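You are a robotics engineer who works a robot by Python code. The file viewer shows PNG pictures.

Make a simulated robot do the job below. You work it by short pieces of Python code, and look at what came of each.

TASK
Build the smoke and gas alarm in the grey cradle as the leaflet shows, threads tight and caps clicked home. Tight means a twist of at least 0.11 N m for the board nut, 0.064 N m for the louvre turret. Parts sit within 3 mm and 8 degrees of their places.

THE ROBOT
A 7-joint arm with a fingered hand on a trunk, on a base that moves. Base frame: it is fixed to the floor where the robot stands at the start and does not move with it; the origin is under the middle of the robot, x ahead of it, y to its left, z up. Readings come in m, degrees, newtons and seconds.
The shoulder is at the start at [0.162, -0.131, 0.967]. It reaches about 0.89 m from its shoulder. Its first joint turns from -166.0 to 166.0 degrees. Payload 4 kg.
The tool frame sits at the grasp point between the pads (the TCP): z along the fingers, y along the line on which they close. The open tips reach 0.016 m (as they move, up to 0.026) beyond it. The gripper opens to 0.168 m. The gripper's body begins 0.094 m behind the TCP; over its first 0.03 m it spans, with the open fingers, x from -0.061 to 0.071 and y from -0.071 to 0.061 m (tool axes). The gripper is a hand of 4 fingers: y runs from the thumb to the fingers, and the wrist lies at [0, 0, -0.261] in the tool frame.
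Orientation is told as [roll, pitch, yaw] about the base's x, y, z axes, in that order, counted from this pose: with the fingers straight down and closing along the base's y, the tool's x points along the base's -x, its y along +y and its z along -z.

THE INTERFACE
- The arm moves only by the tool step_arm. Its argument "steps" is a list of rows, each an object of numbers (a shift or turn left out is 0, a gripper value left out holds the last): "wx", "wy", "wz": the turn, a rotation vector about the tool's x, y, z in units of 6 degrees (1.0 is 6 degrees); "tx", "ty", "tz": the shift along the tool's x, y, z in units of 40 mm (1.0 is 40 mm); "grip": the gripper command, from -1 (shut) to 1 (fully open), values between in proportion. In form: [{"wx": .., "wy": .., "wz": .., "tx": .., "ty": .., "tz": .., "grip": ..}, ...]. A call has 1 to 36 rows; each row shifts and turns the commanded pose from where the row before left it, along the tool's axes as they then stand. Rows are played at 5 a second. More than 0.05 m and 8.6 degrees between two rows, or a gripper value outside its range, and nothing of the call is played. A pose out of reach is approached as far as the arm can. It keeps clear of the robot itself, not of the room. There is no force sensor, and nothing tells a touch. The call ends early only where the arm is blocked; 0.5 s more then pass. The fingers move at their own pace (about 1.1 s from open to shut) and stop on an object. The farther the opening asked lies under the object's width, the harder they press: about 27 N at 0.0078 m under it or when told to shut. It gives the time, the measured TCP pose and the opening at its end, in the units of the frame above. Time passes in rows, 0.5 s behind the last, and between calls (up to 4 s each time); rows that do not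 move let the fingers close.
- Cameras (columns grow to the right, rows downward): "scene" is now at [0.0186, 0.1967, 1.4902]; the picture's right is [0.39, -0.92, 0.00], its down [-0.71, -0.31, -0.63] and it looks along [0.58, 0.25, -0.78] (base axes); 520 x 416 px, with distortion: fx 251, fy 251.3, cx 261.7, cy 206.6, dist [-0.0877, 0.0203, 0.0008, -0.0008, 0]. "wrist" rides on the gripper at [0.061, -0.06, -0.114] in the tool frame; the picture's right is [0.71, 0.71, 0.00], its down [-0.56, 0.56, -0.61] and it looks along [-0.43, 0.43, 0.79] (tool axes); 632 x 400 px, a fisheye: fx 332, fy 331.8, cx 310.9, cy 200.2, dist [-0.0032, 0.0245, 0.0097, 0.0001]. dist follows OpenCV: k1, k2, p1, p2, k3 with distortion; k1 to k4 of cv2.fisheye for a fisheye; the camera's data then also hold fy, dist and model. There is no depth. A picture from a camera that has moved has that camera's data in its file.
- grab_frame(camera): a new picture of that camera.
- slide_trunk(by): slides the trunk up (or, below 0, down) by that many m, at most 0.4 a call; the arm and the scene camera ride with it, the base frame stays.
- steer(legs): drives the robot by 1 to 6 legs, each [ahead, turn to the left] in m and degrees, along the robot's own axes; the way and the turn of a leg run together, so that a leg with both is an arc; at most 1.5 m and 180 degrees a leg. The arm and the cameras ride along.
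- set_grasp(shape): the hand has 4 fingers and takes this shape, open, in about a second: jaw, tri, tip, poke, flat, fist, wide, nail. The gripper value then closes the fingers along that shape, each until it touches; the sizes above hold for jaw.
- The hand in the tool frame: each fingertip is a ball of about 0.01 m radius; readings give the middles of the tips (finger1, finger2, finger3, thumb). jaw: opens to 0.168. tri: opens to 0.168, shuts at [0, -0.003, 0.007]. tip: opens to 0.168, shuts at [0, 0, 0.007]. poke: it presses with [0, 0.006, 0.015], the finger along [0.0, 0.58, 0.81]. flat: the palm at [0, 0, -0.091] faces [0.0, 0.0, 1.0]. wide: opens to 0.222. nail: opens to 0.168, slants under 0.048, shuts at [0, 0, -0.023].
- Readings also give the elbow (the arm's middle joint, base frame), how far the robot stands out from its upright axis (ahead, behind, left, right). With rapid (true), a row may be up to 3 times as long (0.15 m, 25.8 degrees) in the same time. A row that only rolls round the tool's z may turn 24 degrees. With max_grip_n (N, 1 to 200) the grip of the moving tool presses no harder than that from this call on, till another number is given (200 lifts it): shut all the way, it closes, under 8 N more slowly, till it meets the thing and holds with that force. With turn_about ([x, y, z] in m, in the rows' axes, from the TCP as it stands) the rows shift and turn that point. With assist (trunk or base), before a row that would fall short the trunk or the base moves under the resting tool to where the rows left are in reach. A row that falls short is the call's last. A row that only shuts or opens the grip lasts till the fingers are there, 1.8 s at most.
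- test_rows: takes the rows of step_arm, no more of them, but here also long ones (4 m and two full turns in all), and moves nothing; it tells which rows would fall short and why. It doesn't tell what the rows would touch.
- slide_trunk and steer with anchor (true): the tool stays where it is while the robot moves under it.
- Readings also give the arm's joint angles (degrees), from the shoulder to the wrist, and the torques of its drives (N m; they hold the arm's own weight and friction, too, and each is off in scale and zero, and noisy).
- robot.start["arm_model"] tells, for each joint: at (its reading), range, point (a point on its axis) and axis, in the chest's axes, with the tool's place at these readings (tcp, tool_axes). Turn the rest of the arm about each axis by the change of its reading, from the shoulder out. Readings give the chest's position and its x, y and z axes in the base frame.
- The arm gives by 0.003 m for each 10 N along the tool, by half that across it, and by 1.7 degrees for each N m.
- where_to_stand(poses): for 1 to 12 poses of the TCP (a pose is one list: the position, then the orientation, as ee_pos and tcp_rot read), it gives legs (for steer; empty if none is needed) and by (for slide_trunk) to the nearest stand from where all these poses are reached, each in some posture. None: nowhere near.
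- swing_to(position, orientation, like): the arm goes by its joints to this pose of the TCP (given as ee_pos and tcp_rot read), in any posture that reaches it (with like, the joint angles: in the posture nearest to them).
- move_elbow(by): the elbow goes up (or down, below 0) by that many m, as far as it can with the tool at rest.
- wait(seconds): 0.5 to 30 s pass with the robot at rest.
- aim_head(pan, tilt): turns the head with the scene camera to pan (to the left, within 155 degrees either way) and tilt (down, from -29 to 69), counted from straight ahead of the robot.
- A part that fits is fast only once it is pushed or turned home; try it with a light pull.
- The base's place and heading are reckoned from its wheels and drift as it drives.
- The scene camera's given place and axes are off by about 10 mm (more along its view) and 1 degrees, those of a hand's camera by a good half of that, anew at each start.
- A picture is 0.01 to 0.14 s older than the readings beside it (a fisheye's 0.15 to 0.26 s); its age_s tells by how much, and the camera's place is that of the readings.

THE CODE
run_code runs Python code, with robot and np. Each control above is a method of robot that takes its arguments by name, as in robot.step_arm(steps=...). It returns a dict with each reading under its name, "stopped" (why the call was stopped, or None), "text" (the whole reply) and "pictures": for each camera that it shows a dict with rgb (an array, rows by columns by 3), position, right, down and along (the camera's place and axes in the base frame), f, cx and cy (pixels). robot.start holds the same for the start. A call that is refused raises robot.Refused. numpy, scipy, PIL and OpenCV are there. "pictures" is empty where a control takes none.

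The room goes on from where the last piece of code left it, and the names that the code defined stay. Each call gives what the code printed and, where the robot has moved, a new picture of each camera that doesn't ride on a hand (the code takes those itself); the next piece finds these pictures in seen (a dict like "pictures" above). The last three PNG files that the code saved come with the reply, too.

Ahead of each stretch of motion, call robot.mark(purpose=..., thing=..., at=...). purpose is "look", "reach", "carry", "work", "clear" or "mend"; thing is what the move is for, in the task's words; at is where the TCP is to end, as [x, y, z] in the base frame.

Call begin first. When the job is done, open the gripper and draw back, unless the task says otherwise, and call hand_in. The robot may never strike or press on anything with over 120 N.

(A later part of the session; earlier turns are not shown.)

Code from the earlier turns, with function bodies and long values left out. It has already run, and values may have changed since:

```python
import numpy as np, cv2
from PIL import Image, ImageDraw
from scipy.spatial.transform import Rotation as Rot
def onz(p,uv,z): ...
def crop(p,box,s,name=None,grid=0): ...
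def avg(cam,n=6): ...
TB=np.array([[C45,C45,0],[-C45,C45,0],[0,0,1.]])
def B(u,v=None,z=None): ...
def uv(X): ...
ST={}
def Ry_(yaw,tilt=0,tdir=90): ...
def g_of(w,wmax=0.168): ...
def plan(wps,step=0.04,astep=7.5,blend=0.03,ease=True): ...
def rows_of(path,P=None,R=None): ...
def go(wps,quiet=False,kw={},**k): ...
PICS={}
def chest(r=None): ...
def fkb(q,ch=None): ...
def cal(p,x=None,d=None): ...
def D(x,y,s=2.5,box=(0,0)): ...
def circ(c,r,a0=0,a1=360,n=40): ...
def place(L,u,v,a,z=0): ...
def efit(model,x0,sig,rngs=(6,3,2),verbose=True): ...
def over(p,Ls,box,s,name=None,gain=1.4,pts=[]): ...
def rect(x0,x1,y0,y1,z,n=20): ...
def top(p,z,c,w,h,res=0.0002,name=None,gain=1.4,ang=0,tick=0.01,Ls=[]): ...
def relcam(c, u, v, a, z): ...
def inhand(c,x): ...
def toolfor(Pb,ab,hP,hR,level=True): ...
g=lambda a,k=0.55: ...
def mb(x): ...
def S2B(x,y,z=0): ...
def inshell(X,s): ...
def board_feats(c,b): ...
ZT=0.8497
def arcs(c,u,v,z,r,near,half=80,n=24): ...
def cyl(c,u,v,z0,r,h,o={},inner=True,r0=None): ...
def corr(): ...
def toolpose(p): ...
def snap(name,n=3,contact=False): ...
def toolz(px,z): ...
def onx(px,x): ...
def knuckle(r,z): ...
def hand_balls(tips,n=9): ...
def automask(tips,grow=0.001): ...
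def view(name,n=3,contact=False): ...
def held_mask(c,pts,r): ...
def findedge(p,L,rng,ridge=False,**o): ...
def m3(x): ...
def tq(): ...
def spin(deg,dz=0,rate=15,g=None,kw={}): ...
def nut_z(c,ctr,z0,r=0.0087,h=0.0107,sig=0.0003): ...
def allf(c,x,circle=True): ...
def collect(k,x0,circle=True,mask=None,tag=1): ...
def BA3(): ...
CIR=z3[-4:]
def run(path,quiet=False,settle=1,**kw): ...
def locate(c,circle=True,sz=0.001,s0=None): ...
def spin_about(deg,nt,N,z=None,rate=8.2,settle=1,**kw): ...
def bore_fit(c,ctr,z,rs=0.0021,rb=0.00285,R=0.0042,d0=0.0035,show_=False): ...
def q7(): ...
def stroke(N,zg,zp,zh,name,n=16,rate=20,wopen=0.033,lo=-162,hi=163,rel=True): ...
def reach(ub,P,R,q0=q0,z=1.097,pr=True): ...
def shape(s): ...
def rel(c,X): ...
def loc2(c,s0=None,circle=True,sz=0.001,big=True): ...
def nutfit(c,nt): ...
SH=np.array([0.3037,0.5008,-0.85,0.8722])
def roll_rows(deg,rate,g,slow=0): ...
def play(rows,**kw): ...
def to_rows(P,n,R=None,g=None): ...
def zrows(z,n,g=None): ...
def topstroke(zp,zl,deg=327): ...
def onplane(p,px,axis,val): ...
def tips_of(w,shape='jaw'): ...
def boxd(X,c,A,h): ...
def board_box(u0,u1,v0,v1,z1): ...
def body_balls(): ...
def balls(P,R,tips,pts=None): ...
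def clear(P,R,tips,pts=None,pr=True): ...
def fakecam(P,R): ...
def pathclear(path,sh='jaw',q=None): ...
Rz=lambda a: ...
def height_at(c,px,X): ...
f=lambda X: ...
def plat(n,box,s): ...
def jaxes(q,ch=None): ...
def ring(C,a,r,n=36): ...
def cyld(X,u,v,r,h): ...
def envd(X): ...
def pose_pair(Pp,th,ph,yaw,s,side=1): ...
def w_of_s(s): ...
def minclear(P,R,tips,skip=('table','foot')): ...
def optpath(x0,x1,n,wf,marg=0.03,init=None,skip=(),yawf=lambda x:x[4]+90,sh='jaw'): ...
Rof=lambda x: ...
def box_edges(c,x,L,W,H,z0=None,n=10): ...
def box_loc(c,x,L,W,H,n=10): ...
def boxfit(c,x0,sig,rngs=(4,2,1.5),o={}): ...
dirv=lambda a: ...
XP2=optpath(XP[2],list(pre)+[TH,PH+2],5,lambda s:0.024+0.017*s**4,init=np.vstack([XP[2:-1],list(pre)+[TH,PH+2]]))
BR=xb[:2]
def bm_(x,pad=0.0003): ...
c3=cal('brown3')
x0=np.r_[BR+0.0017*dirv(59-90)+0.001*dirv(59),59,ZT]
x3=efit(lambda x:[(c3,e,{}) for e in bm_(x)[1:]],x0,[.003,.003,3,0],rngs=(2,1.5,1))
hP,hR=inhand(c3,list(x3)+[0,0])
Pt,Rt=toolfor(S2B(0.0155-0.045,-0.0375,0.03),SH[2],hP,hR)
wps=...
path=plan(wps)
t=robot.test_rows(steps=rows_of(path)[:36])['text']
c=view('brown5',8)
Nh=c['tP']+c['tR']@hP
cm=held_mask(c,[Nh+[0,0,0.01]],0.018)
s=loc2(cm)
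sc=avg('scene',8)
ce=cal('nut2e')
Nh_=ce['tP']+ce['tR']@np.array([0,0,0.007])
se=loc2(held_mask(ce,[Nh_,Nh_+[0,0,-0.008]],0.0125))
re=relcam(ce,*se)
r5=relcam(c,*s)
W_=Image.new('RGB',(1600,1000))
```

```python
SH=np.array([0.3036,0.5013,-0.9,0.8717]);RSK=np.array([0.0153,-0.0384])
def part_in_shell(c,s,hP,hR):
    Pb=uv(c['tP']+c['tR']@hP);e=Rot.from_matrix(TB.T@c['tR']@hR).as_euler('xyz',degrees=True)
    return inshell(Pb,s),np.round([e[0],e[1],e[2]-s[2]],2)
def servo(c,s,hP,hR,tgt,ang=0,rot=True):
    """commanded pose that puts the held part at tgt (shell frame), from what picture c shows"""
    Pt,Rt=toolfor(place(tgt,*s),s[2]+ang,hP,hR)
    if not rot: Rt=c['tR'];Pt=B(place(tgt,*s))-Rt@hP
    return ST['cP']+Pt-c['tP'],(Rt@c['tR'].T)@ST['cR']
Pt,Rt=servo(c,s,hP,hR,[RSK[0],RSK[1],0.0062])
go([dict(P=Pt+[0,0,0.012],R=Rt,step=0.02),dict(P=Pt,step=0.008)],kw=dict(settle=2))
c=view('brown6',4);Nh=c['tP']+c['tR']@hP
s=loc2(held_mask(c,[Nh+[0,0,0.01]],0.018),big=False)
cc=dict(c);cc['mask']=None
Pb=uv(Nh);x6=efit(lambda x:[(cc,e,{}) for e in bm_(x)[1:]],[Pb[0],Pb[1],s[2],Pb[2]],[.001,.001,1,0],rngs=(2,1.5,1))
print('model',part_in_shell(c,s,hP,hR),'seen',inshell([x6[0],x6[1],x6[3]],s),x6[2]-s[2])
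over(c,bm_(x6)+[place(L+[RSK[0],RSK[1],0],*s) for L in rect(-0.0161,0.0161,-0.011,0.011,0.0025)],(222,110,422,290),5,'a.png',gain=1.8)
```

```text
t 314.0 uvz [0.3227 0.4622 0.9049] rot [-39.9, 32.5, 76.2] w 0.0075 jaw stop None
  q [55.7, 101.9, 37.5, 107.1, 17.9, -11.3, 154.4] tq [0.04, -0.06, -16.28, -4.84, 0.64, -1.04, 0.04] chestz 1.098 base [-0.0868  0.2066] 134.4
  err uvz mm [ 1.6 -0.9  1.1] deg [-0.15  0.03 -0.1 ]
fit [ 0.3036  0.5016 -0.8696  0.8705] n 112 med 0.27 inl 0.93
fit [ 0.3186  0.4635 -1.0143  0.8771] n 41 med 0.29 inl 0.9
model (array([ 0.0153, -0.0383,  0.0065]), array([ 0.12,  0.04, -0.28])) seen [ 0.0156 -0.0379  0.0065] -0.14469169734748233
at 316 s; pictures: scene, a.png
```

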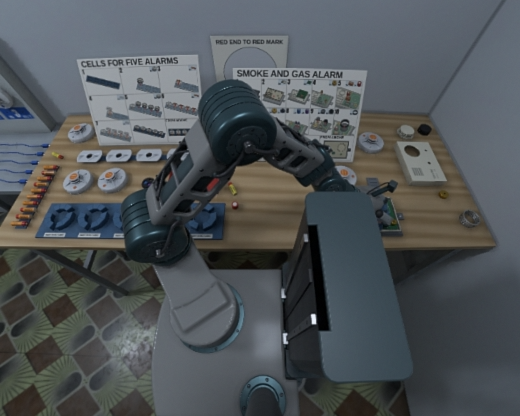

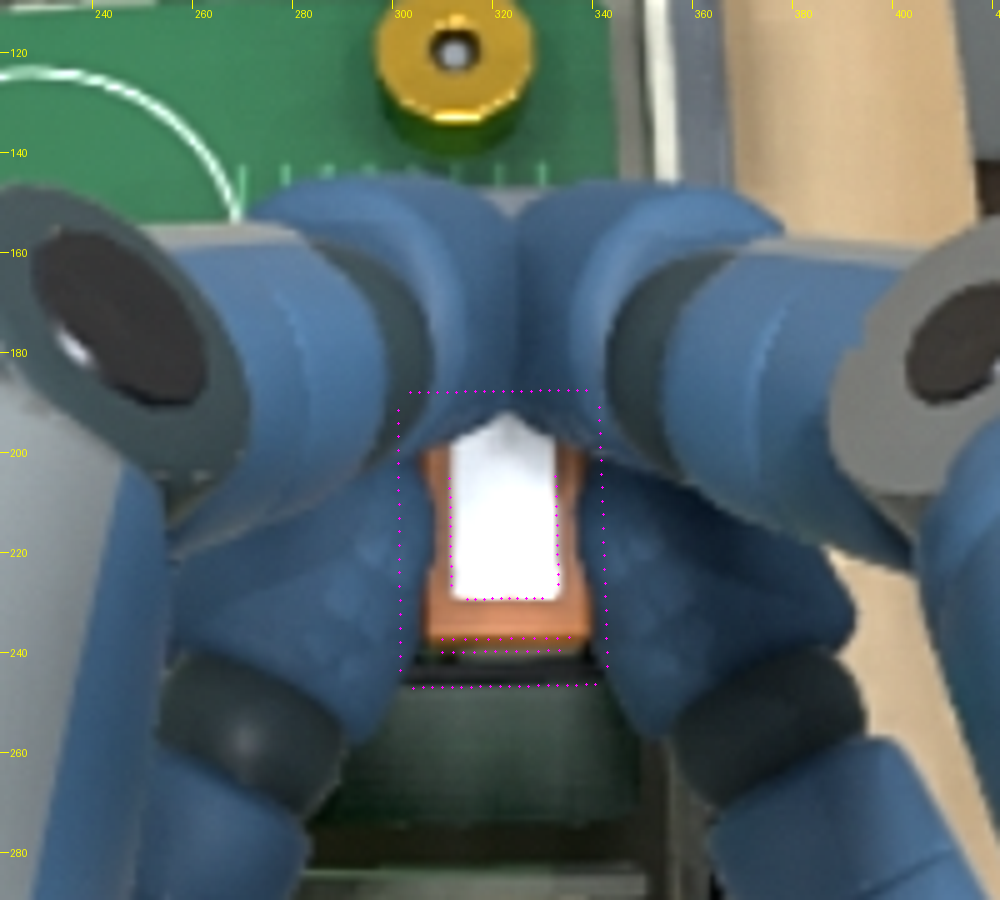

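```python
P=ST['cP']+B(-0.0002,-0.0004,0)
go([dict(P=P+[0,0,-0.0085],step=0.003)],kw=dict(settle=1))
c=view('brown7',3,True);Nh=c['tP']+c['tR']@hP
s=loc2(held_mask(c,[Nh+[0,0,0.01]],0.018),big=False)
cc=dict(c);cc['mask']=None
Pb=uv(Nh);x6=efit(lambda x:[(cc,e,{}) for e in bm_(x)[1:]],[Pb[0],Pb[1],s[2],Pb[2]],[.001,.001,1,0],rngs=(2,1.5,1))
print('model',part_in_shell(c,s,hP,hR),'seen',inshell([x6[0],x6[1],x6[3]],s),x6[2]-s[2],ST['r']['fingertips'])
over(c,bm_(x6)+[place(L+[RSK[0],RSK[1],0],*s) for L in rect(-0.0161,0.0161,-0.011,0.011,0.0025)],(272,165,372,265),8,'a.png',gain=1.8)
```

```text
t 319.3 uvz [0.3222 0.4629 0.9012] rot [-40.2, 32.6, 76.1] w 0.008 jaw stop None
  q [55.7, 101.7, 38.6, 107.0, 18.2, -12.4, 155.0] tq [0.37, -0.12, -13.08, -3.18, 0.15, -0.15, -0.02] chestz 1.0982 base [-0.0868  0.2066] 134.4
  err uvz mm [1.3 0.2 5.9] deg [-0.1  -0.24 -0.04]
fit [ 0.3041  0.5011 -0.8325  0.8721] n 117 med 0.22 inl 0.93
fit [ 0.319   0.4636 -0.2207  0.8729] n 42 med 0.41 inl 0.98
model (array([ 0.0152, -0.0373,  0.0008]), array([ 0.08, -0.21, -0.35])) seen [ 0.0155 -0.0373  0.0008] 0.611751633054359 [[0.0088, 0.0001, 0.0077], [0.0005, 0.0205, 0.0047], [-0.021, -0.0005, 0.0044], [0.0002, -0.0105, 0.0069]]
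at 322 s; pictures: scene, a.png
```

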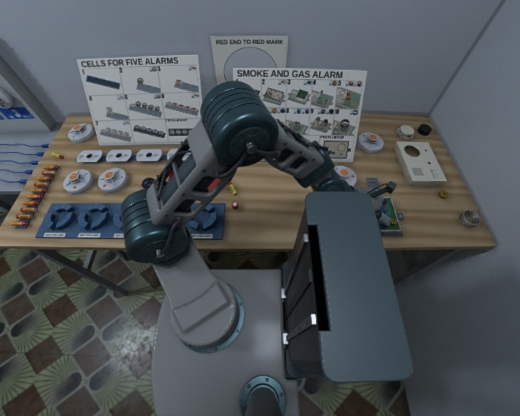

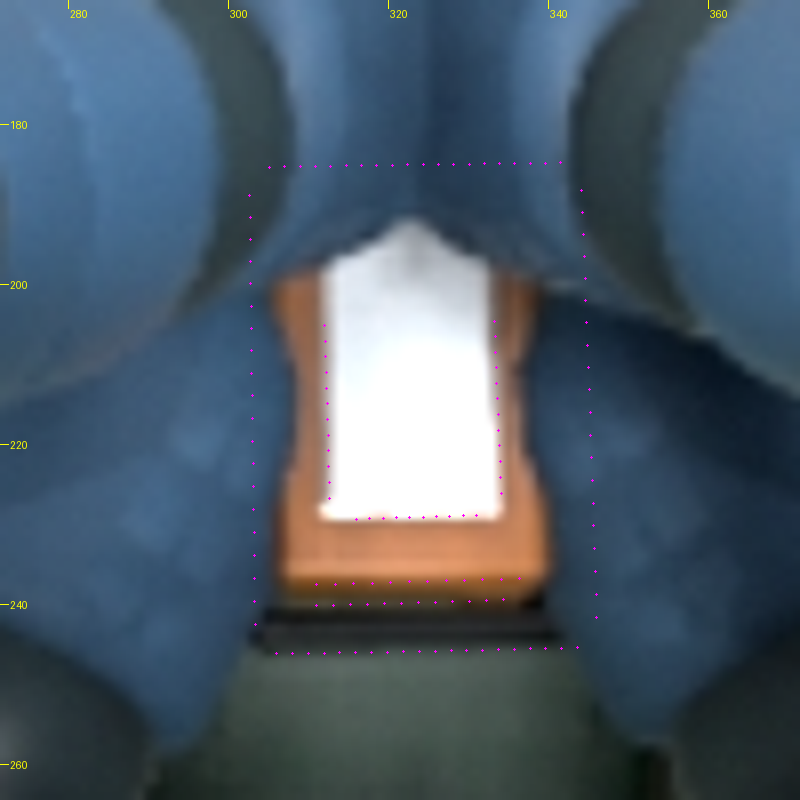

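```python
P=ST['cP']+B(-0.0002,-0.0009,0)
go([dict(P=P+[0,0,0.0045],step=0.003),dict(P=P+[0,0,0.0005],step=0.002)],kw=dict(settle=1))
c=view('brown8',3,True);Nh=c['tP']+c['tR']@hP
s=loc2(held_mask(c,[Nh+[0,0,0.01]],0.018),big=False)
cc=dict(c);cc['mask']=None
Pb=uv(Nh);x6=efit(lambda x:[(cc,e,{}) for e in bm_(x)[1:]],[Pb[0],Pb[1],s[2],Pb[2]],[.001,.001,1,0],rngs=(2,1.5,1))
print('model',part_in_shell(c,s,hP,hR),'seen',inshell([x6[0],x6[1],x6[3]],s),x6[2]-s[2],ST['r']['fingertips'])
q=dict(c);q['rgb']=g(c['rgb'],0.6)
over(q,bm_(x6)+[place(L+[RSK[0],RSK[1],0],*s) for L in rect(-0.0161,0.0161,-0.011,0.011,0.0025)],(272,165,372,265),8,'a.png',gain=1.1)
```

```text
t 325.5 uvz [0.3225 0.4615 0.8994] rot [-40.0, 32.5, 76.2] w 0.008 jaw stop None
  q [55.7, 101.9, 38.4, 107.1, 18.1, -12.3, 154.8] tq [-0.02, -0.49, -13.59, -3.16, 0.26, -0.19, -0.03] chestz 1.0981 base [-0.0868  0.2066] 134.4
  err uvz mm [ 1.8 -0.3  3.6] deg [-0.1  -0.04 -0.05]
fit [ 0.3043  0.5009 -0.8671  0.8711] n 123 med 0.18 inl 0.96
fit [ 0.3193  0.4625 -0.9478  0.8721] n 45 med 0.32 inl 0.96
model (array([ 0.015 , -0.0381,  0.0009]), array([ 0.06, -0.08, -0.31])) seen [ 0.0155 -0.0381  0.0009] -0.08069003328199542 [[0.0088, 0.0001, 0.0077], [-0.0003, 0.0201, 0.0058], [-0.021, -0.0005, 0.0044], [0.0002, -0.0105, 0.0069]]
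at 327 s; pictures: scene, a.png
```

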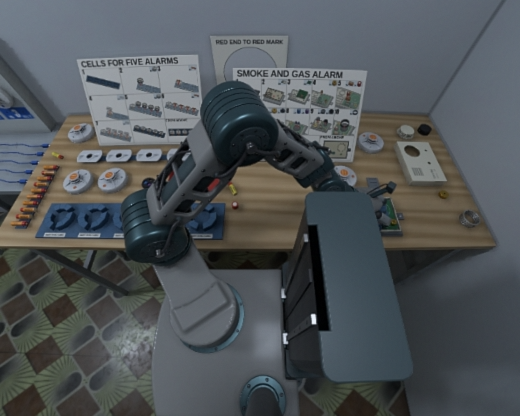

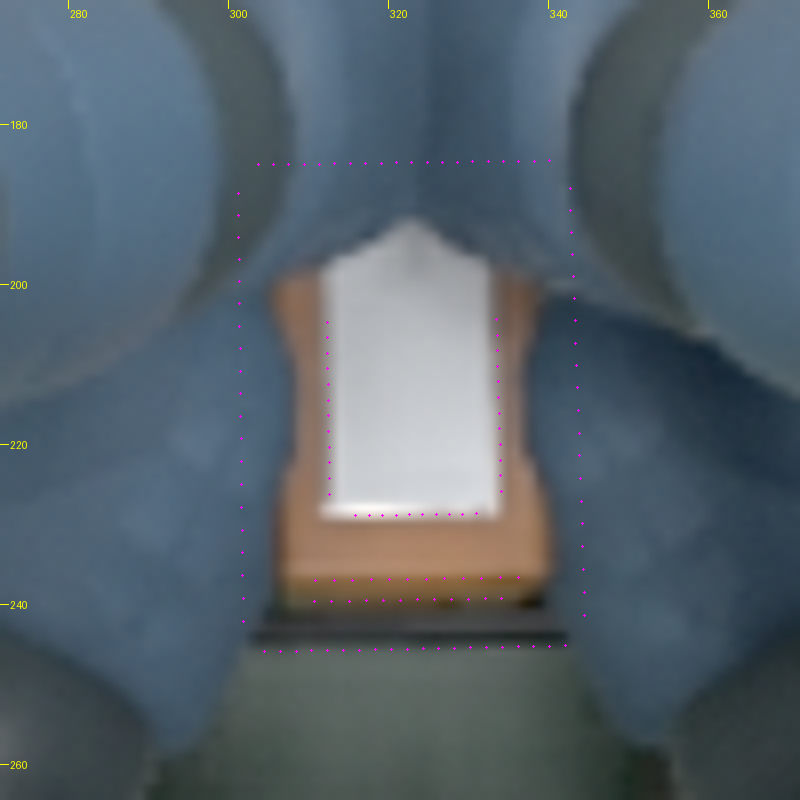

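```python
P=ST['cP'].copy();R=ST['cR']
run([(P+[0,0,0.0025],R,g_of(w_of_s(0.019))),(P+[0,0,0.009],R,g_of(w_of_s(0.021))),(P+B(0.002,0,0.019),R,g_of(w_of_s(0.021))),(P+B(0.004,0,0.026),R,g_of(w_of_s(0.021)))],settle=2,max_grip_n=200)
c=view('brown9',6);s=loc2(c,big=False)
def bm2(x):
    L,W,H=0.026,0.016,0.0138;l,w=0.0183/2,0.0103/2
    return [place(e,*x[:4]) for e in rect(-L/2,L/2,-W/2,W/2,H,10)+rect(-l,l,-w,w,H+0.0003,10)]
X0=place([RSK[0],RSK[1],-0.0015],*s)
x9=efit(lambda x:[(c,e,{}) for e in bm2(x)],[X0[0],X0[1],s[2],X0[2]],[.001,.001,1,0.003],rngs=(3,1.5,1))
print(inshell([x9[0],x9[1],x9[3]],s),x9[2]-s[2])
q=dict(c);q['rgb']=g(c['rgb'],0.6)
over(q,bm2(x9)+[place(L+[RSK[0],RSK[1],0],*s) for L in rect(-0.0161,0.0161,-0.011,0.011,0.0025)],(272,165,372,265),8,'a.png',gain=1.1)
```

```text
t 330.2 uvz [0.3246 0.4617 0.9234] rot [-39.9, 32.6, 76.2] w 0.0414 jaw stop None
  q [55.9, 101.9, 34.9, 106.8, 17.6, -8.6, 153.4] tq [-0.16, -0.38, -15.75, -4.85, 0.76, -1.17, 0.02] chestz 1.098 base [-0.0868  0.2066] 134.4
  err uvz mm [-0.1 -0.1  1.6] deg [-0.23 -0.02 -0.1 ]
fit [ 0.3046  0.5012 -0.8773  0.871 ] n 103 med 0.28 inl 0.99
fit [ 0.3205  0.4627 -1.2609  0.8662] n 79 med 0.22 inl 0.99
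[ 0.0165 -0.0383 -0.0048] -0.38361156707127253
at 330 s; pictures: scene, a.png
```

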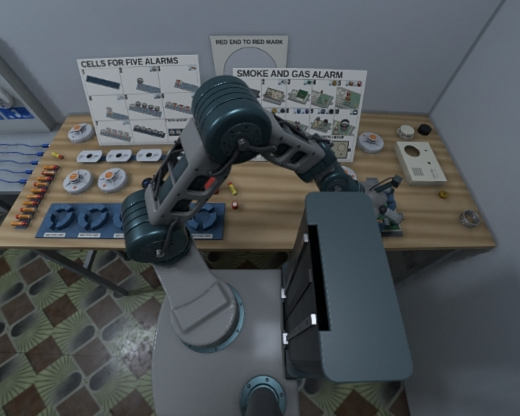

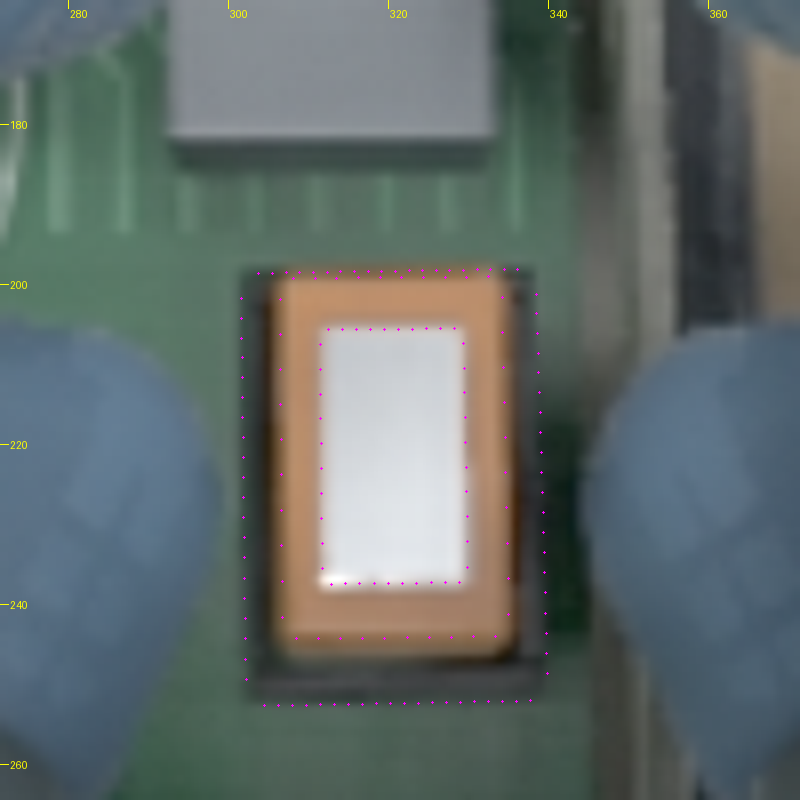

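```python
robot.mark(purpose='work',thing='brown sensor',at=[float(a) for a in B(S2B(RSK[0],RSK[1],0.02))])
offb=ST['cP']-c['tP'];R=ST['cR']
def pp(z): return pose_pair(place([RSK[0]-0.0005,RSK[1],z],*s),50,s[2],s[2]+90,0.0078)[0]+offb*[1,1,0]
run([(pp(0.034),R,g_of(0.015)),(pp(0.032),R,g_of(0.003)),(pp(0.03),R,g_of(0.003)),(pp(0.026),R,g_of(0.003))],quiet=True,settle=1);print(ST['r']['joint torques'],ST['r']['fingertips'])
for z in (0.019,0.013,0.008):
    go([dict(P=pp(z),step=0.004)],quiet=True,kw=dict(settle=1),ease=False);print(z,'meas z',ST['P'][2],ST['r']['joint torques'],ST['r']['fingertips'][1:3])
```

```text
err uvz mm [0.4 0.8 2.4] deg [-0.19 -0.1  -0.05]
[0.66, -0.09, -15.25, -5.16, 0.6, -0.99, -0.03] [[0.0097, -0.0002, 0.0071], [-0.0004, 0.0175, 0.0068], [-0.0172, 0.0006, 0.0068], [-0.0003, -0.0112, 0.0082]]
  err uvz mm [-0.4 -0.6  7. ] deg [-0.06 -0.31 -0.18]
0.019 meas z 0.9075 [0.75, -0.11, -10.23, -2.33, -0.16, 0.29, 0.02] [[-0.0007, 0.0153, 0.006], [-0.016, 0.0001, 0.0069]]
  err uvz mm [-0.5 -0.6 12.9] deg [-0.01 -0.78 -0.21]
0.013 meas z 0.9074 [0.47, -0.54, -3.77, 0.73, -1.34, 1.87, 0.04] [[-0.0007, 0.0153, 0.006], [-0.016, 0.0001, 0.0069]]
  err uvz mm [ 0.5 -0.1 16. ] deg [ 0.07 -1.12 -0.1 ]
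0.008 meas z 0.9055 [1.62, 0.24, 0.68, 3.15, -1.77, 3.08, 0.0] [[-0.0007, 0.0153, 0.006], [-0.016, 0.0001, 0.0069]]
at 334 s; pictures: scene
```

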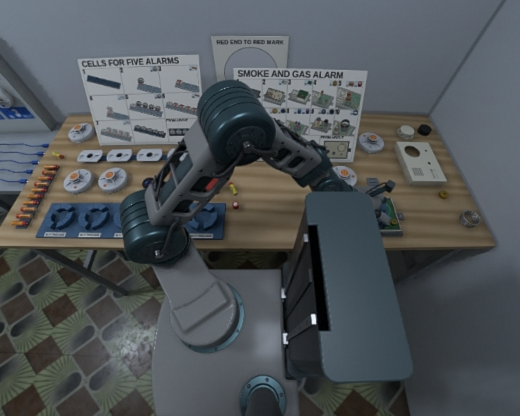

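```python
for z in (0.004,):
    go([dict(P=pp(z),step=0.004)],quiet=True,kw=dict(settle=1),ease=False);print(z,'meas z',ST['P'][2],ST['r']['joint torques'],ST['r']['fingertips'][1:3])
c=view('brown10',3,True);print(c['tP'][2]);s2=loc2(c,big=False,sz=0.002);print(c['tP'][2]-s2[3])
crop(g(c['rgb'],0.6),(222,110,422,290),5,'a.png',grid=20)
```

```text
err uvz mm [ 0.5 -0.1 20. ] deg [ 0.03 -1.24 -0.14]
0.004 meas z 0.9055 [1.23, -0.48, 3.39, 4.44, -2.45, 3.7, 0.03] [[-0.0007, 0.0153, 0.006], [-0.016, 0.0001, 0.0069]]
0.906313001355332
fit [ 0.3051  0.5004 -0.9957  0.8709] n 129 med 0.24 inl 0.98
0.035390219900128694
at 335 s; pictures: scene, a.png
```

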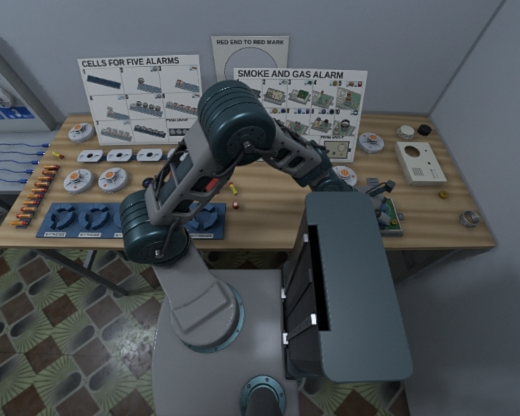

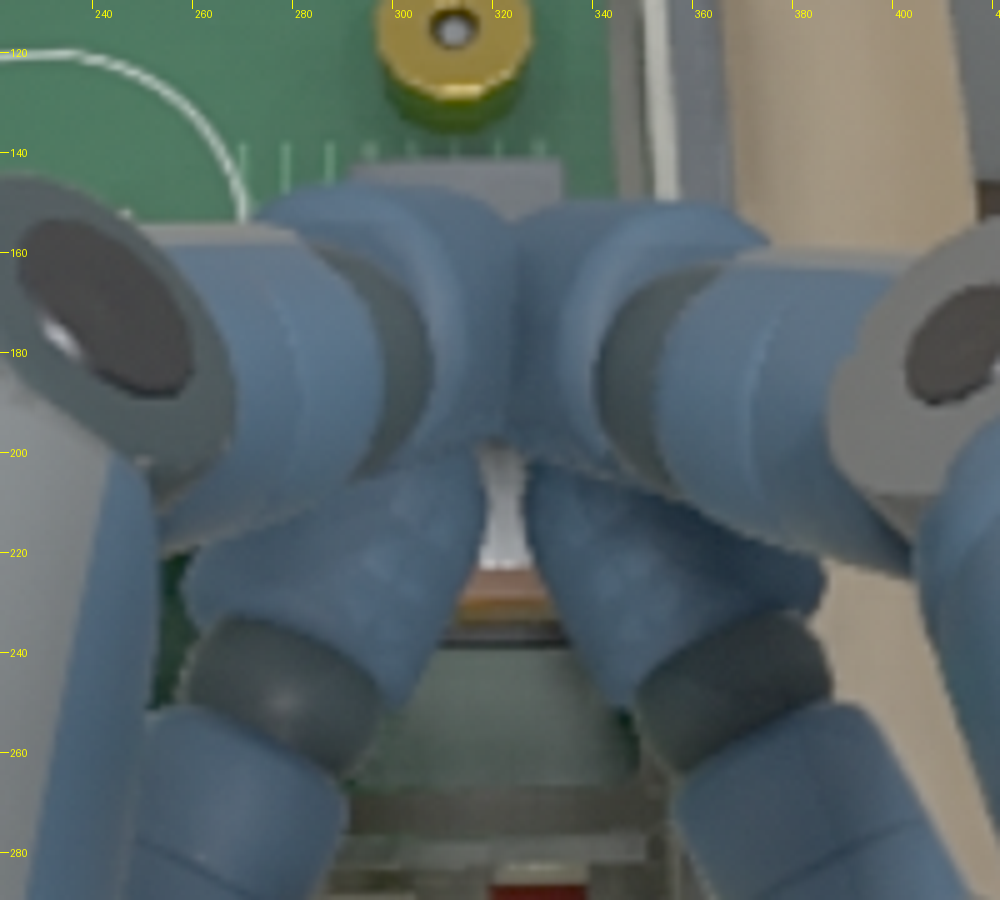

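```python
robot.mark(purpose='reach',thing='red sensor',at=[float(a) for a in B(-0.108,0.541,0.872)])
P=ST['cP'].copy()
wps=[dict(P=P+[0,0,0.035],step=0.015),dict(P=P+B(-0.05,0.03,0.085),R=Ry_(100,40,0),g=g_of(0.03)),dict(P=B(-0.07,0.545,0.96),R=Ry_(175,4,0),g=g_of(0.045)),dict(P=B(-0.108,0.541,0.915),R=Ry_(180),g=g_of(0.045),step=0.025)]
path=plan(wps);w=pathclear(path);t=robot.test_rows(steps=rows_of(path)[:36])['text'];print(t);assert 'every row' in t
run(path,settle=2)
c=view('red1',6);crop(g(c['rgb'],0.8),(0,0,632,400),2.4,'a.png',grid=50)
```

```text
20 rows {'l1': (159.2, 'cam', 19), 'l2': (256.8, 'finger4', 19), 'wall': (357.9, 'cam', 16), 'rwall': (364.2, 'finger4', 0), 'foot': (165.6, 'finger1', 19), 'rib': (173.6, 'finger1', 19), 'table': (17.4, 'finger2', 0), 'greycap': (270.6, 'cam', 19), 'lens': (238.1, 'finger4', 19)} q end [ 32.  94.   9. 126.  -0.  45.  99.] 0.0
every row is in reach
fingertips at the last pose, as now bent (base frame): [[0.314, 0.459, 0.911], [0.307, 0.443, 0.91], [0.291, 0.459, 0.91], [0.307, 0.468, 0.911]]
t 339.2 uvz [-0.1073  0.5403  0.9158] rot [0.2, -0.2, 180.0] w 0.0439 jaw stop None
  q [32.8, 93.0, 8.0, 126.7, 0.2, 45.6, 98.5] tq [0.61, 0.1, -9.86, -4.5, -0.09, 0.01, 0.0] chestz 1.0974 base [-0.0868  0.2066] 134.4
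  err uvz mm [ 0.7 -0.7  0.8] deg [-0.28  0.    0.  ]
at 339 s; pictures: scene, a.png
```

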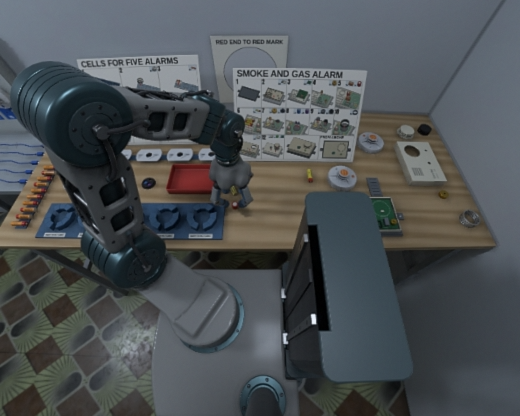

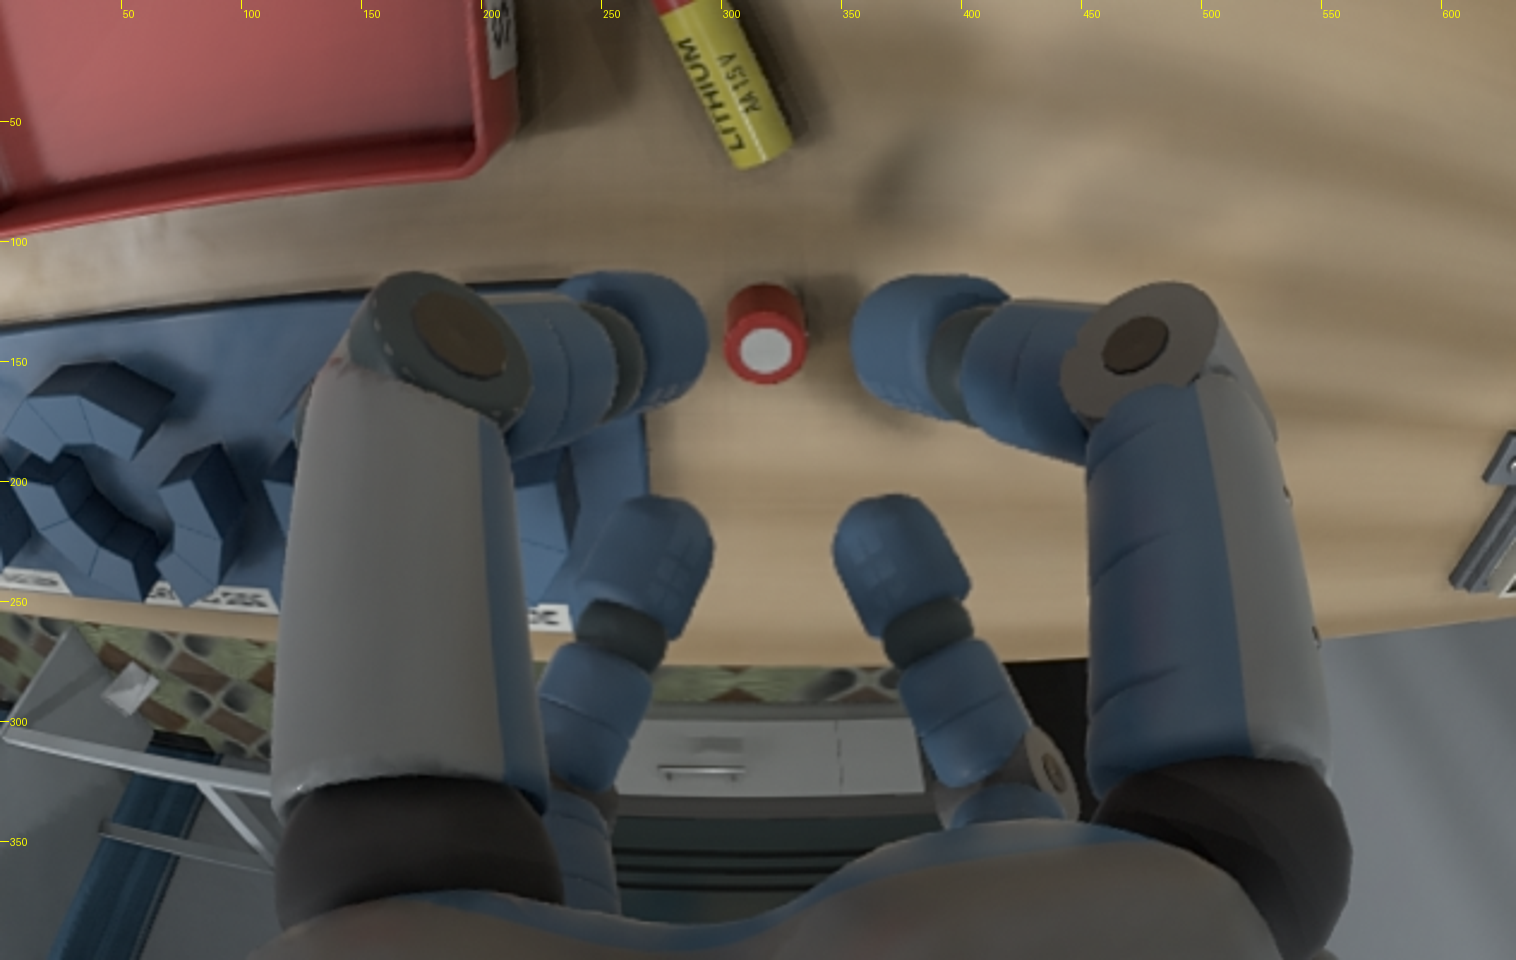

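```python
x0=uv(onz(c,(318.5,145),ZT+0.016))
xr_=efit(lambda x:cyl(c,x[0],x[1],ZT,x[2],x[3]),[x0[0],x0[1],0.0097,0.016],[.003,.003,.001,.004],rngs=(4,2,1.5))
over(c,[L for _,L,_ in cyl(c,xr_[0],xr_[1],ZT,xr_[2],xr_[3])],(288,108,348,168),12,'a.png',gain=1.6)
print('edge',uv(onz(c,D(780,668,2.4),ZT)),'tray',uv(onz(c,D(648,450,2.4),ZT+0.005)))
o,A=chest();v_pl=uv(o+A@[0.06,-0.107,0])[1]
print('platform bottom',onplane(c,D(780,797,2.4),1,v_pl),onplane(c,D(780,817,2.4),1,v_pl),o[2])
```

```text
fit [-0.109   0.5417  0.0098  0.0167] n 70 med 0.17 inl 0.89
edge [-0.1012  0.403   0.8497] tray [-0.1407  0.5041  0.8547]
platform bottom [-0.0984  0.3157  0.8547] [-0.0987  0.3157  0.865 ] 1.0974
at 339 s; pictures: a.png
```

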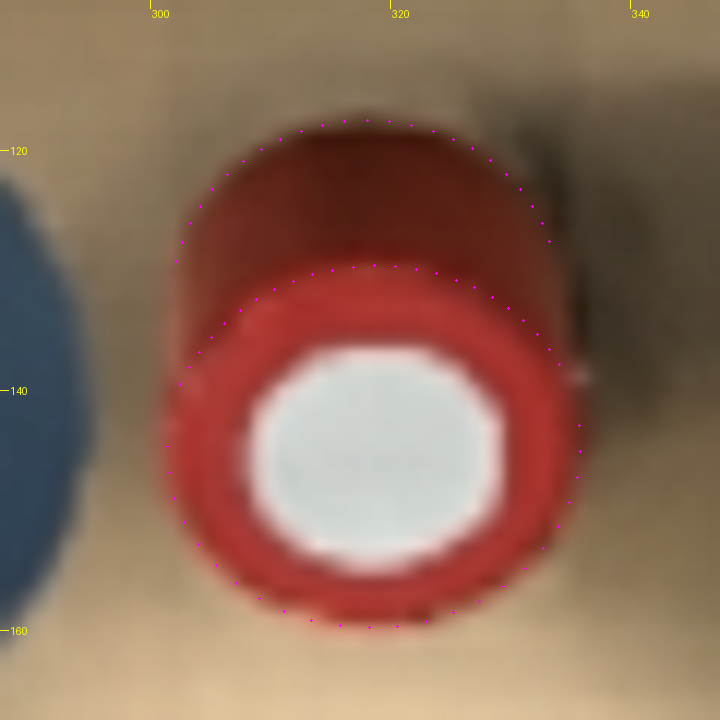

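```python
offr=(ST['cP']-c['tP'])*[1,1,0]
P=B(xr_[0],xr_[1],0.8712)+offr
go([dict(P=P+[0,0,0.02],g=g_of(0.036),step=0.02),dict(P=P,g=g_of(0.030),step=0.012)],quiet=True,kw=dict(settle=0))
play([dict(grip=g_of(0.022)),dict(grip=-1.),dict(),dict(),dict()],max_grip_n=9)
c=view('red2',2,True)
def cylhold(c,x0,r,h,rp=None,sz=0.0005,o={}):
    cc=dict(c);cc['mask']=None
    return efit(lambda x:[(cc,circ((x[0],x[1],x[2]+h+0.0007),rp,n=24),dict(wts=[0,.5,.5]))],x0,[.003,.003,sz],rngs=(5,2,1.5))
x=cylhold(c,[xr_[0],xr_[1],ZT],0.0098,0.0167,0.006,sz=0);print(rel(c,x))
over(c,[circ((x[0],x[1],ZT+0.0174),0.006,n=24)],(272,145,372,245),7,'a.png',gain=1.8)
```

```text
err uvz mm [1.2 0.  1.3] deg [-0.28  0.   -0.1 ]
t 342.6 q7 98.8 P [-0.1077  0.5414  0.8723] err [1.2 0.  1.1] tq [0.05, -0.32, -10.53, -4.09, 0.0, 0.03, 0.0] tips [[16, 0, 6], [0, 16, 6], [-17, 0, 6], [1, -17, 6]]
fit [-0.1082  0.5407  0.8497] n 24 med 0.25 inl 1.0
[-0.001   0.0005  0.0234]
at 343 s; pictures: scene, a.png
```

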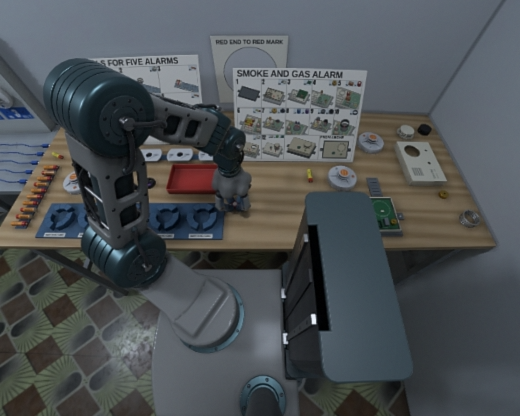

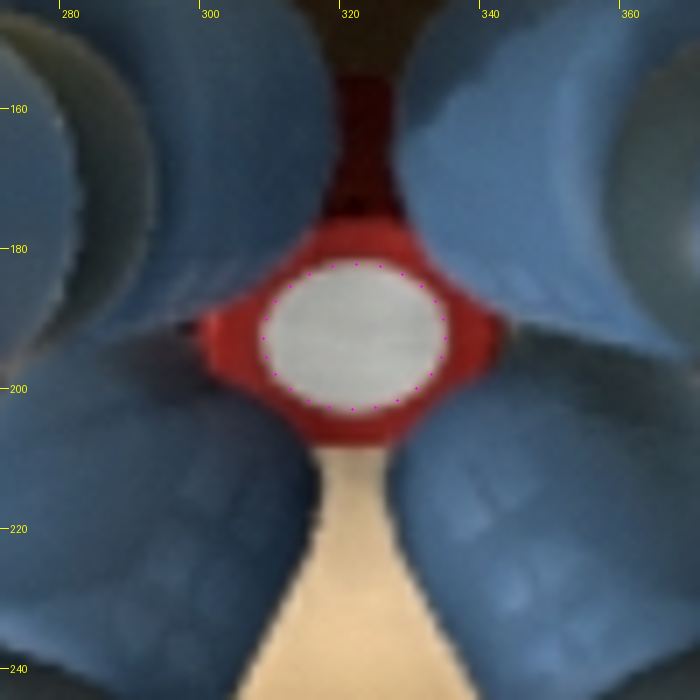

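```python
hP=np.array([-0.0006,0.0002,0.0226]);RING=np.array([0.0005,-0.0016])
T_=S2B(RING[0],RING[1]-0.006,0.045)
robot.mark(purpose='carry',thing='red sensor',at=[float(a) for a in B(S2B(RING[0],RING[1],0.02))])
P=ST['cP'].copy();Pt=B(T_)-ST['cR']@hP
wps=[dict(P=P+[0,0,0.025],step=0.012),dict(P=B(-0.06,0.54,0.945)),dict(P=B(0.22,0.505,0.95),step=0.045),dict(P=Pt,step=0.03)]
path=plan(wps);t=robot.test_rows(steps=rows_of(path)[:36])['text'];assert 'every row' in t
run(path,settle=2)
c=view('red3',5);Nh=c['tP']+c['tR']@hP
cm=held_mask(c,[Nh+[0,0,0.01]],0.014);s=loc2(cm)
over(c,[place(L,*s) for L in rect(-.09,.09,-.06,.06,0)]+[place(circ((RING[0],RING[1],0.004),r),*s) for r in (0.0105,0.0132)],(172,20,472,260),5,'a.png',gain=2)
```

```text
t 346.2 uvz [0.3053 0.4936 0.9405] rot [0.1, -0.2, 180.0] w 0.018 jaw stop None
  q [86.2, 78.4, 40.8, 70.9, 0.8, 68.5, 59.1] tq [-0.51, 0.21, -17.87, -5.48, 0.02, -0.05, 0.0] chestz 1.0996 base [-0.0868  0.2066] 134.4
  err uvz mm [ 1.  -0.6  1.2] deg [-0.21  0.07  0.  ]
fit [ 0.3046  0.5021 -0.4288  0.8716] n 198 med 0.3 inl 0.89
at 346 s; pictures: scene, a.png
```

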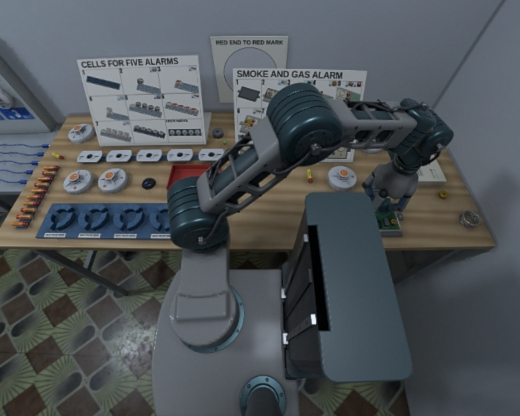

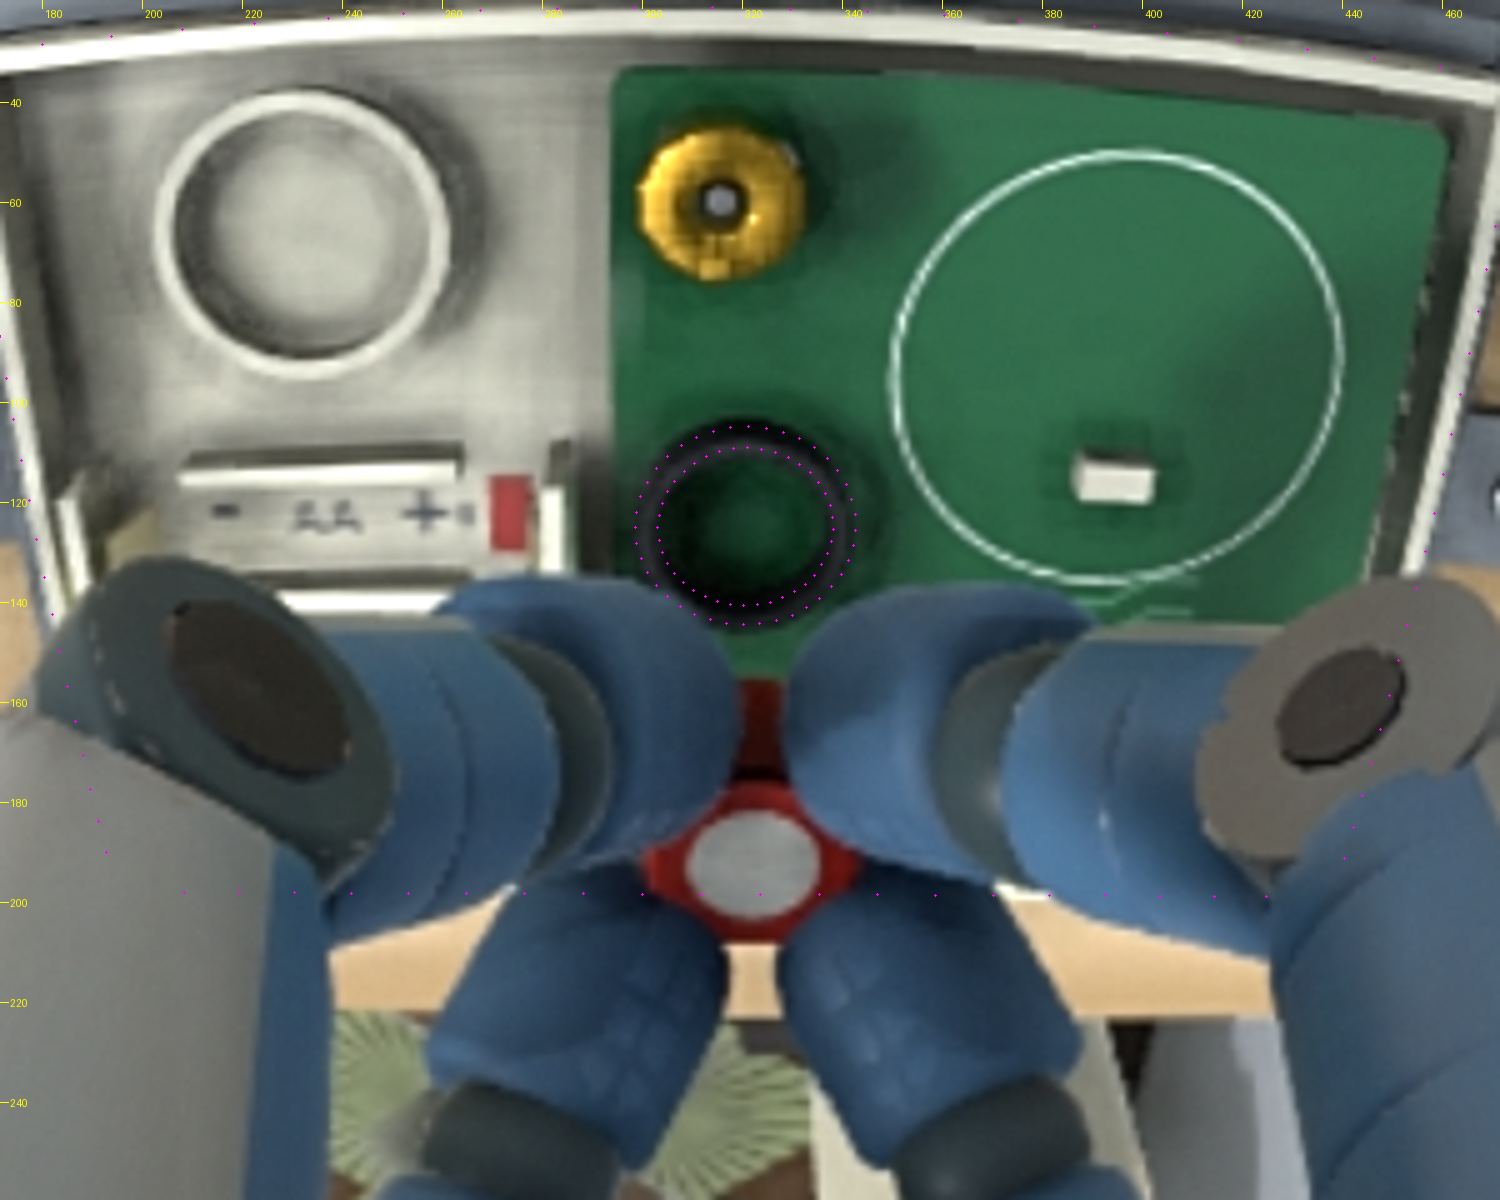

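```python
RING=np.array([0.0005,-0.0019]);hRr=c['tR'].T@TB@Rz(s[2])
Pt,_=servo(c,s,hP,hRr,[RING[0],RING[1],0.0075],rot=False)
go([dict(P=Pt+[0,0,0.012],step=0.02),dict(P=Pt,step=0.008)],quiet=True,kw=dict(settle=2))
c=view('red4',3);Nh=c['tP']+c['tR']@hP
s=loc2(held_mask(c,[Nh+[0,0,0.01]],0.014),big=False);e=part_in_shell(c,s,hP,hRr)[0];print(e)
d=np.r_[RING-e[:2],0];assert np.linalg.norm(d)<0.003
P=ST['cP']+B(d)
go([dict(P=P+[0,0,-0.002],step=0.002),dict(P=P+[0,0,-0.001-e[2]],step=0.003)],kw=dict(settle=1))
c=view('red5',3,True);Nh=c['tP']+c['tR']@hP
s=loc2(held_mask(c,[Nh+[0,0,0.01]],0.014),big=False);print(part_in_shell(c,s,hP,hRr)[0],ST['r']['fingertips'])
W_=Image.new('RGB',(1400,700))
for i,n in enumerate(['red4','red5']): W_.paste(crop(g(PICS[n]['rgb'],0.6),(272,130,372,230),7,grid=10),(i*700,0))
W_.save('a.png')
```

```text
err uvz mm [-1.  -0.6  2.4] deg [-0.28  0.   -0.1 ]
fit [ 0.3041  0.5008 -0.5699  0.8714] n 123 med 0.36 inl 0.86
[ 0.0003 -0.0008  0.008 ]
t 349.7 uvz [0.3058 0.4991 0.8927] rot [0.2, -0.2, 179.9] w 0.018 jaw stop None
  q [85.3, 78.8, 45.6, 72.4, 0.6, 62.2, 59.8] tq [-0.02, -0.08, -17.89, -5.47, -0.01, -0.04, 0.0] chestz 1.0996 base [-0.0868  0.2066] 134.4
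  err uvz mm [ 0.5 -0.   1. ] deg [-0.28  0.   -0.1 ]
fit [ 0.3048  0.5    -0.6638  0.8719] n 121 med 0.28 inl 0.85
[ 0.0009 -0.0019 -0.0012] [[0.0163, 0.0001, 0.0063], [0.0, 0.0157, 0.0061], [-0.0167, 0.0002, 0.0064], [0.0008, -0.0167, 0.0057]]
at 350 s; pictures: scene, a.png
```

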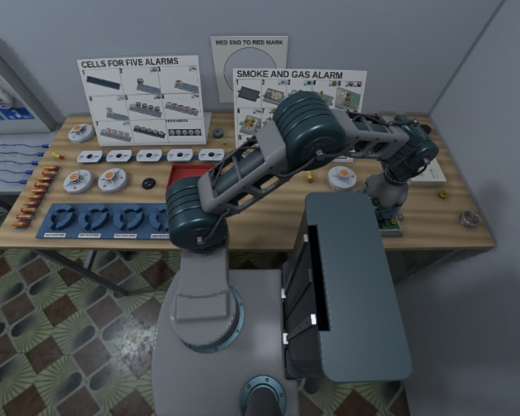

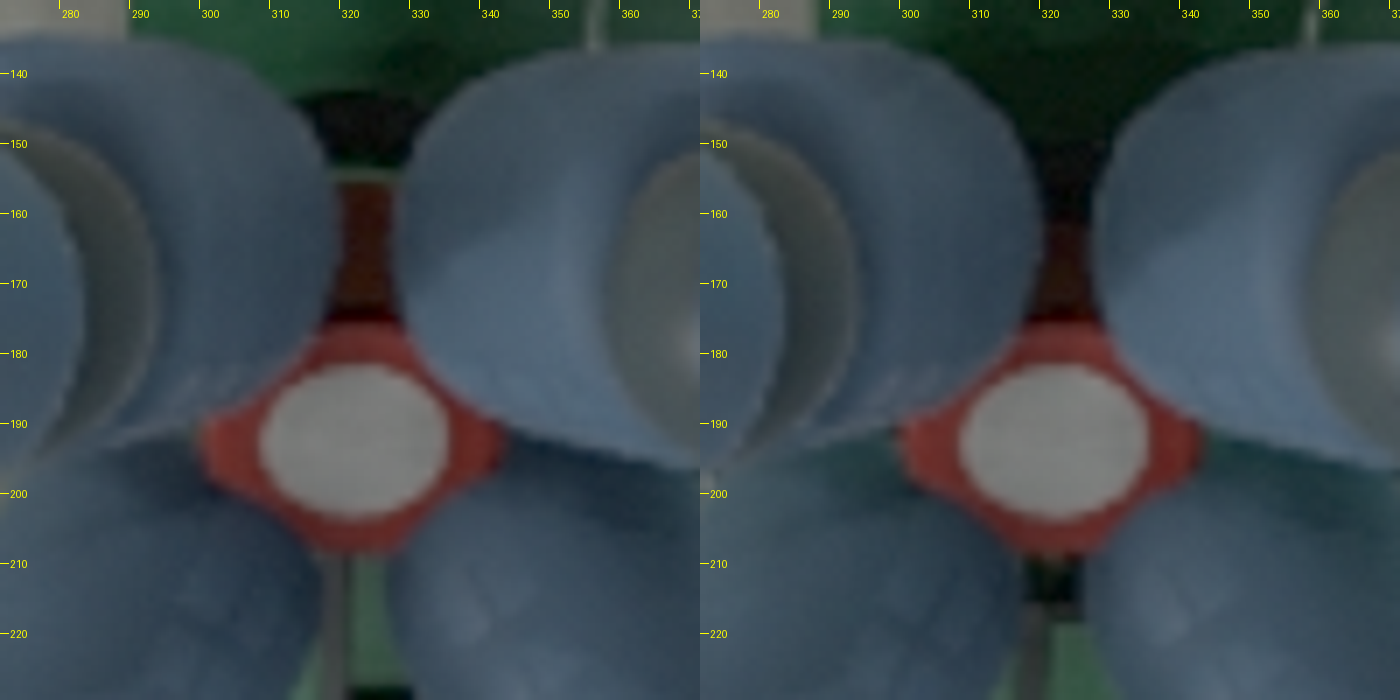

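```python
robot.mark(purpose='work',thing='red sensor',at=[float(a) for a in ST['cP']])
def Fz(t0):
    """vertical force on the tool from the change of the pitch drives' torques"""
    q=ST['r']['joint angles'];P_,R_,pts=fkb(q);ax=jaxes(q);J=np.array([np.cross(ax[i],P_-pts[i]) for i in range(7)])
    dt=np.array(ST['r']['joint torques'])-t0;w=np.array([1,1,1,1.5,3,3,1])
    return np.round(uv(-np.linalg.lstsq(J*w[:,None],dt*w,rcond=None)[0]),1)
t0=np.array(ST['r']['joint torques']);z0=ST['cP'][2]
for dz in (-0.005,-0.011,-0.016):
    P=ST['cP'].copy();P[2]=z0+dz;go([dict(P=P,step=0.004)],quiet=True,kw=dict(settle=0),ease=False);print(dz,ST['P'][2],Fz(t0),np.round(np.array(ST['r']['fingertips'])*1000).astype(int).tolist())
c=view('red6',2,True);Nh=c['tP']+c['tR']@hP
s=loc2(held_mask(c,[Nh+[0,0,0.01]],0.014),big=False);print(part_in_shell(c,s,hP,hRr)[0])
W_=Image.new('RGB',(1400,700))
for i,n in enumerate(['red5','red6']): W_.paste(crop(g(PICS[n]['rgb'],0.6),(272,130,372,230),7,grid=10),(i*700,0))
W_.save('a.png')
```

```text
err uvz mm [-0.1 -1.7  4. ] deg [-0.21 -0.07 -0.1 ]
-0.005 0.8907 [-1.  -0.7  6.2] [[16, 0, 6], [0, 16, 6], [-17, 0, 6], [1, -17, 6]]
  err uvz mm [ 1.  -1.2  9.7] deg [-0.14 -0.28 -0.1 ]
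-0.011 0.8904 [-2.8 -0.5 17. ] [[16, 0, 5], [0, 16, 6], [-17, 0, 4], [1, -17, 6]]
  err uvz mm [ 0.7 -1.4 14.4] deg [-0.14 -0.42 -0.1 ]
-0.016 0.8901 [-4.8 -0.7 27.2] [[16, 0, 5], [0, 16, 5], [-17, 0, 4], [0, -17, 6]]
fit [ 0.304   0.5    -0.6746  0.8703] n 119 med 0.25 inl 0.83
[ 0.0013 -0.002  -0.0031]
at 352 s; pictures: scene, a.png
```

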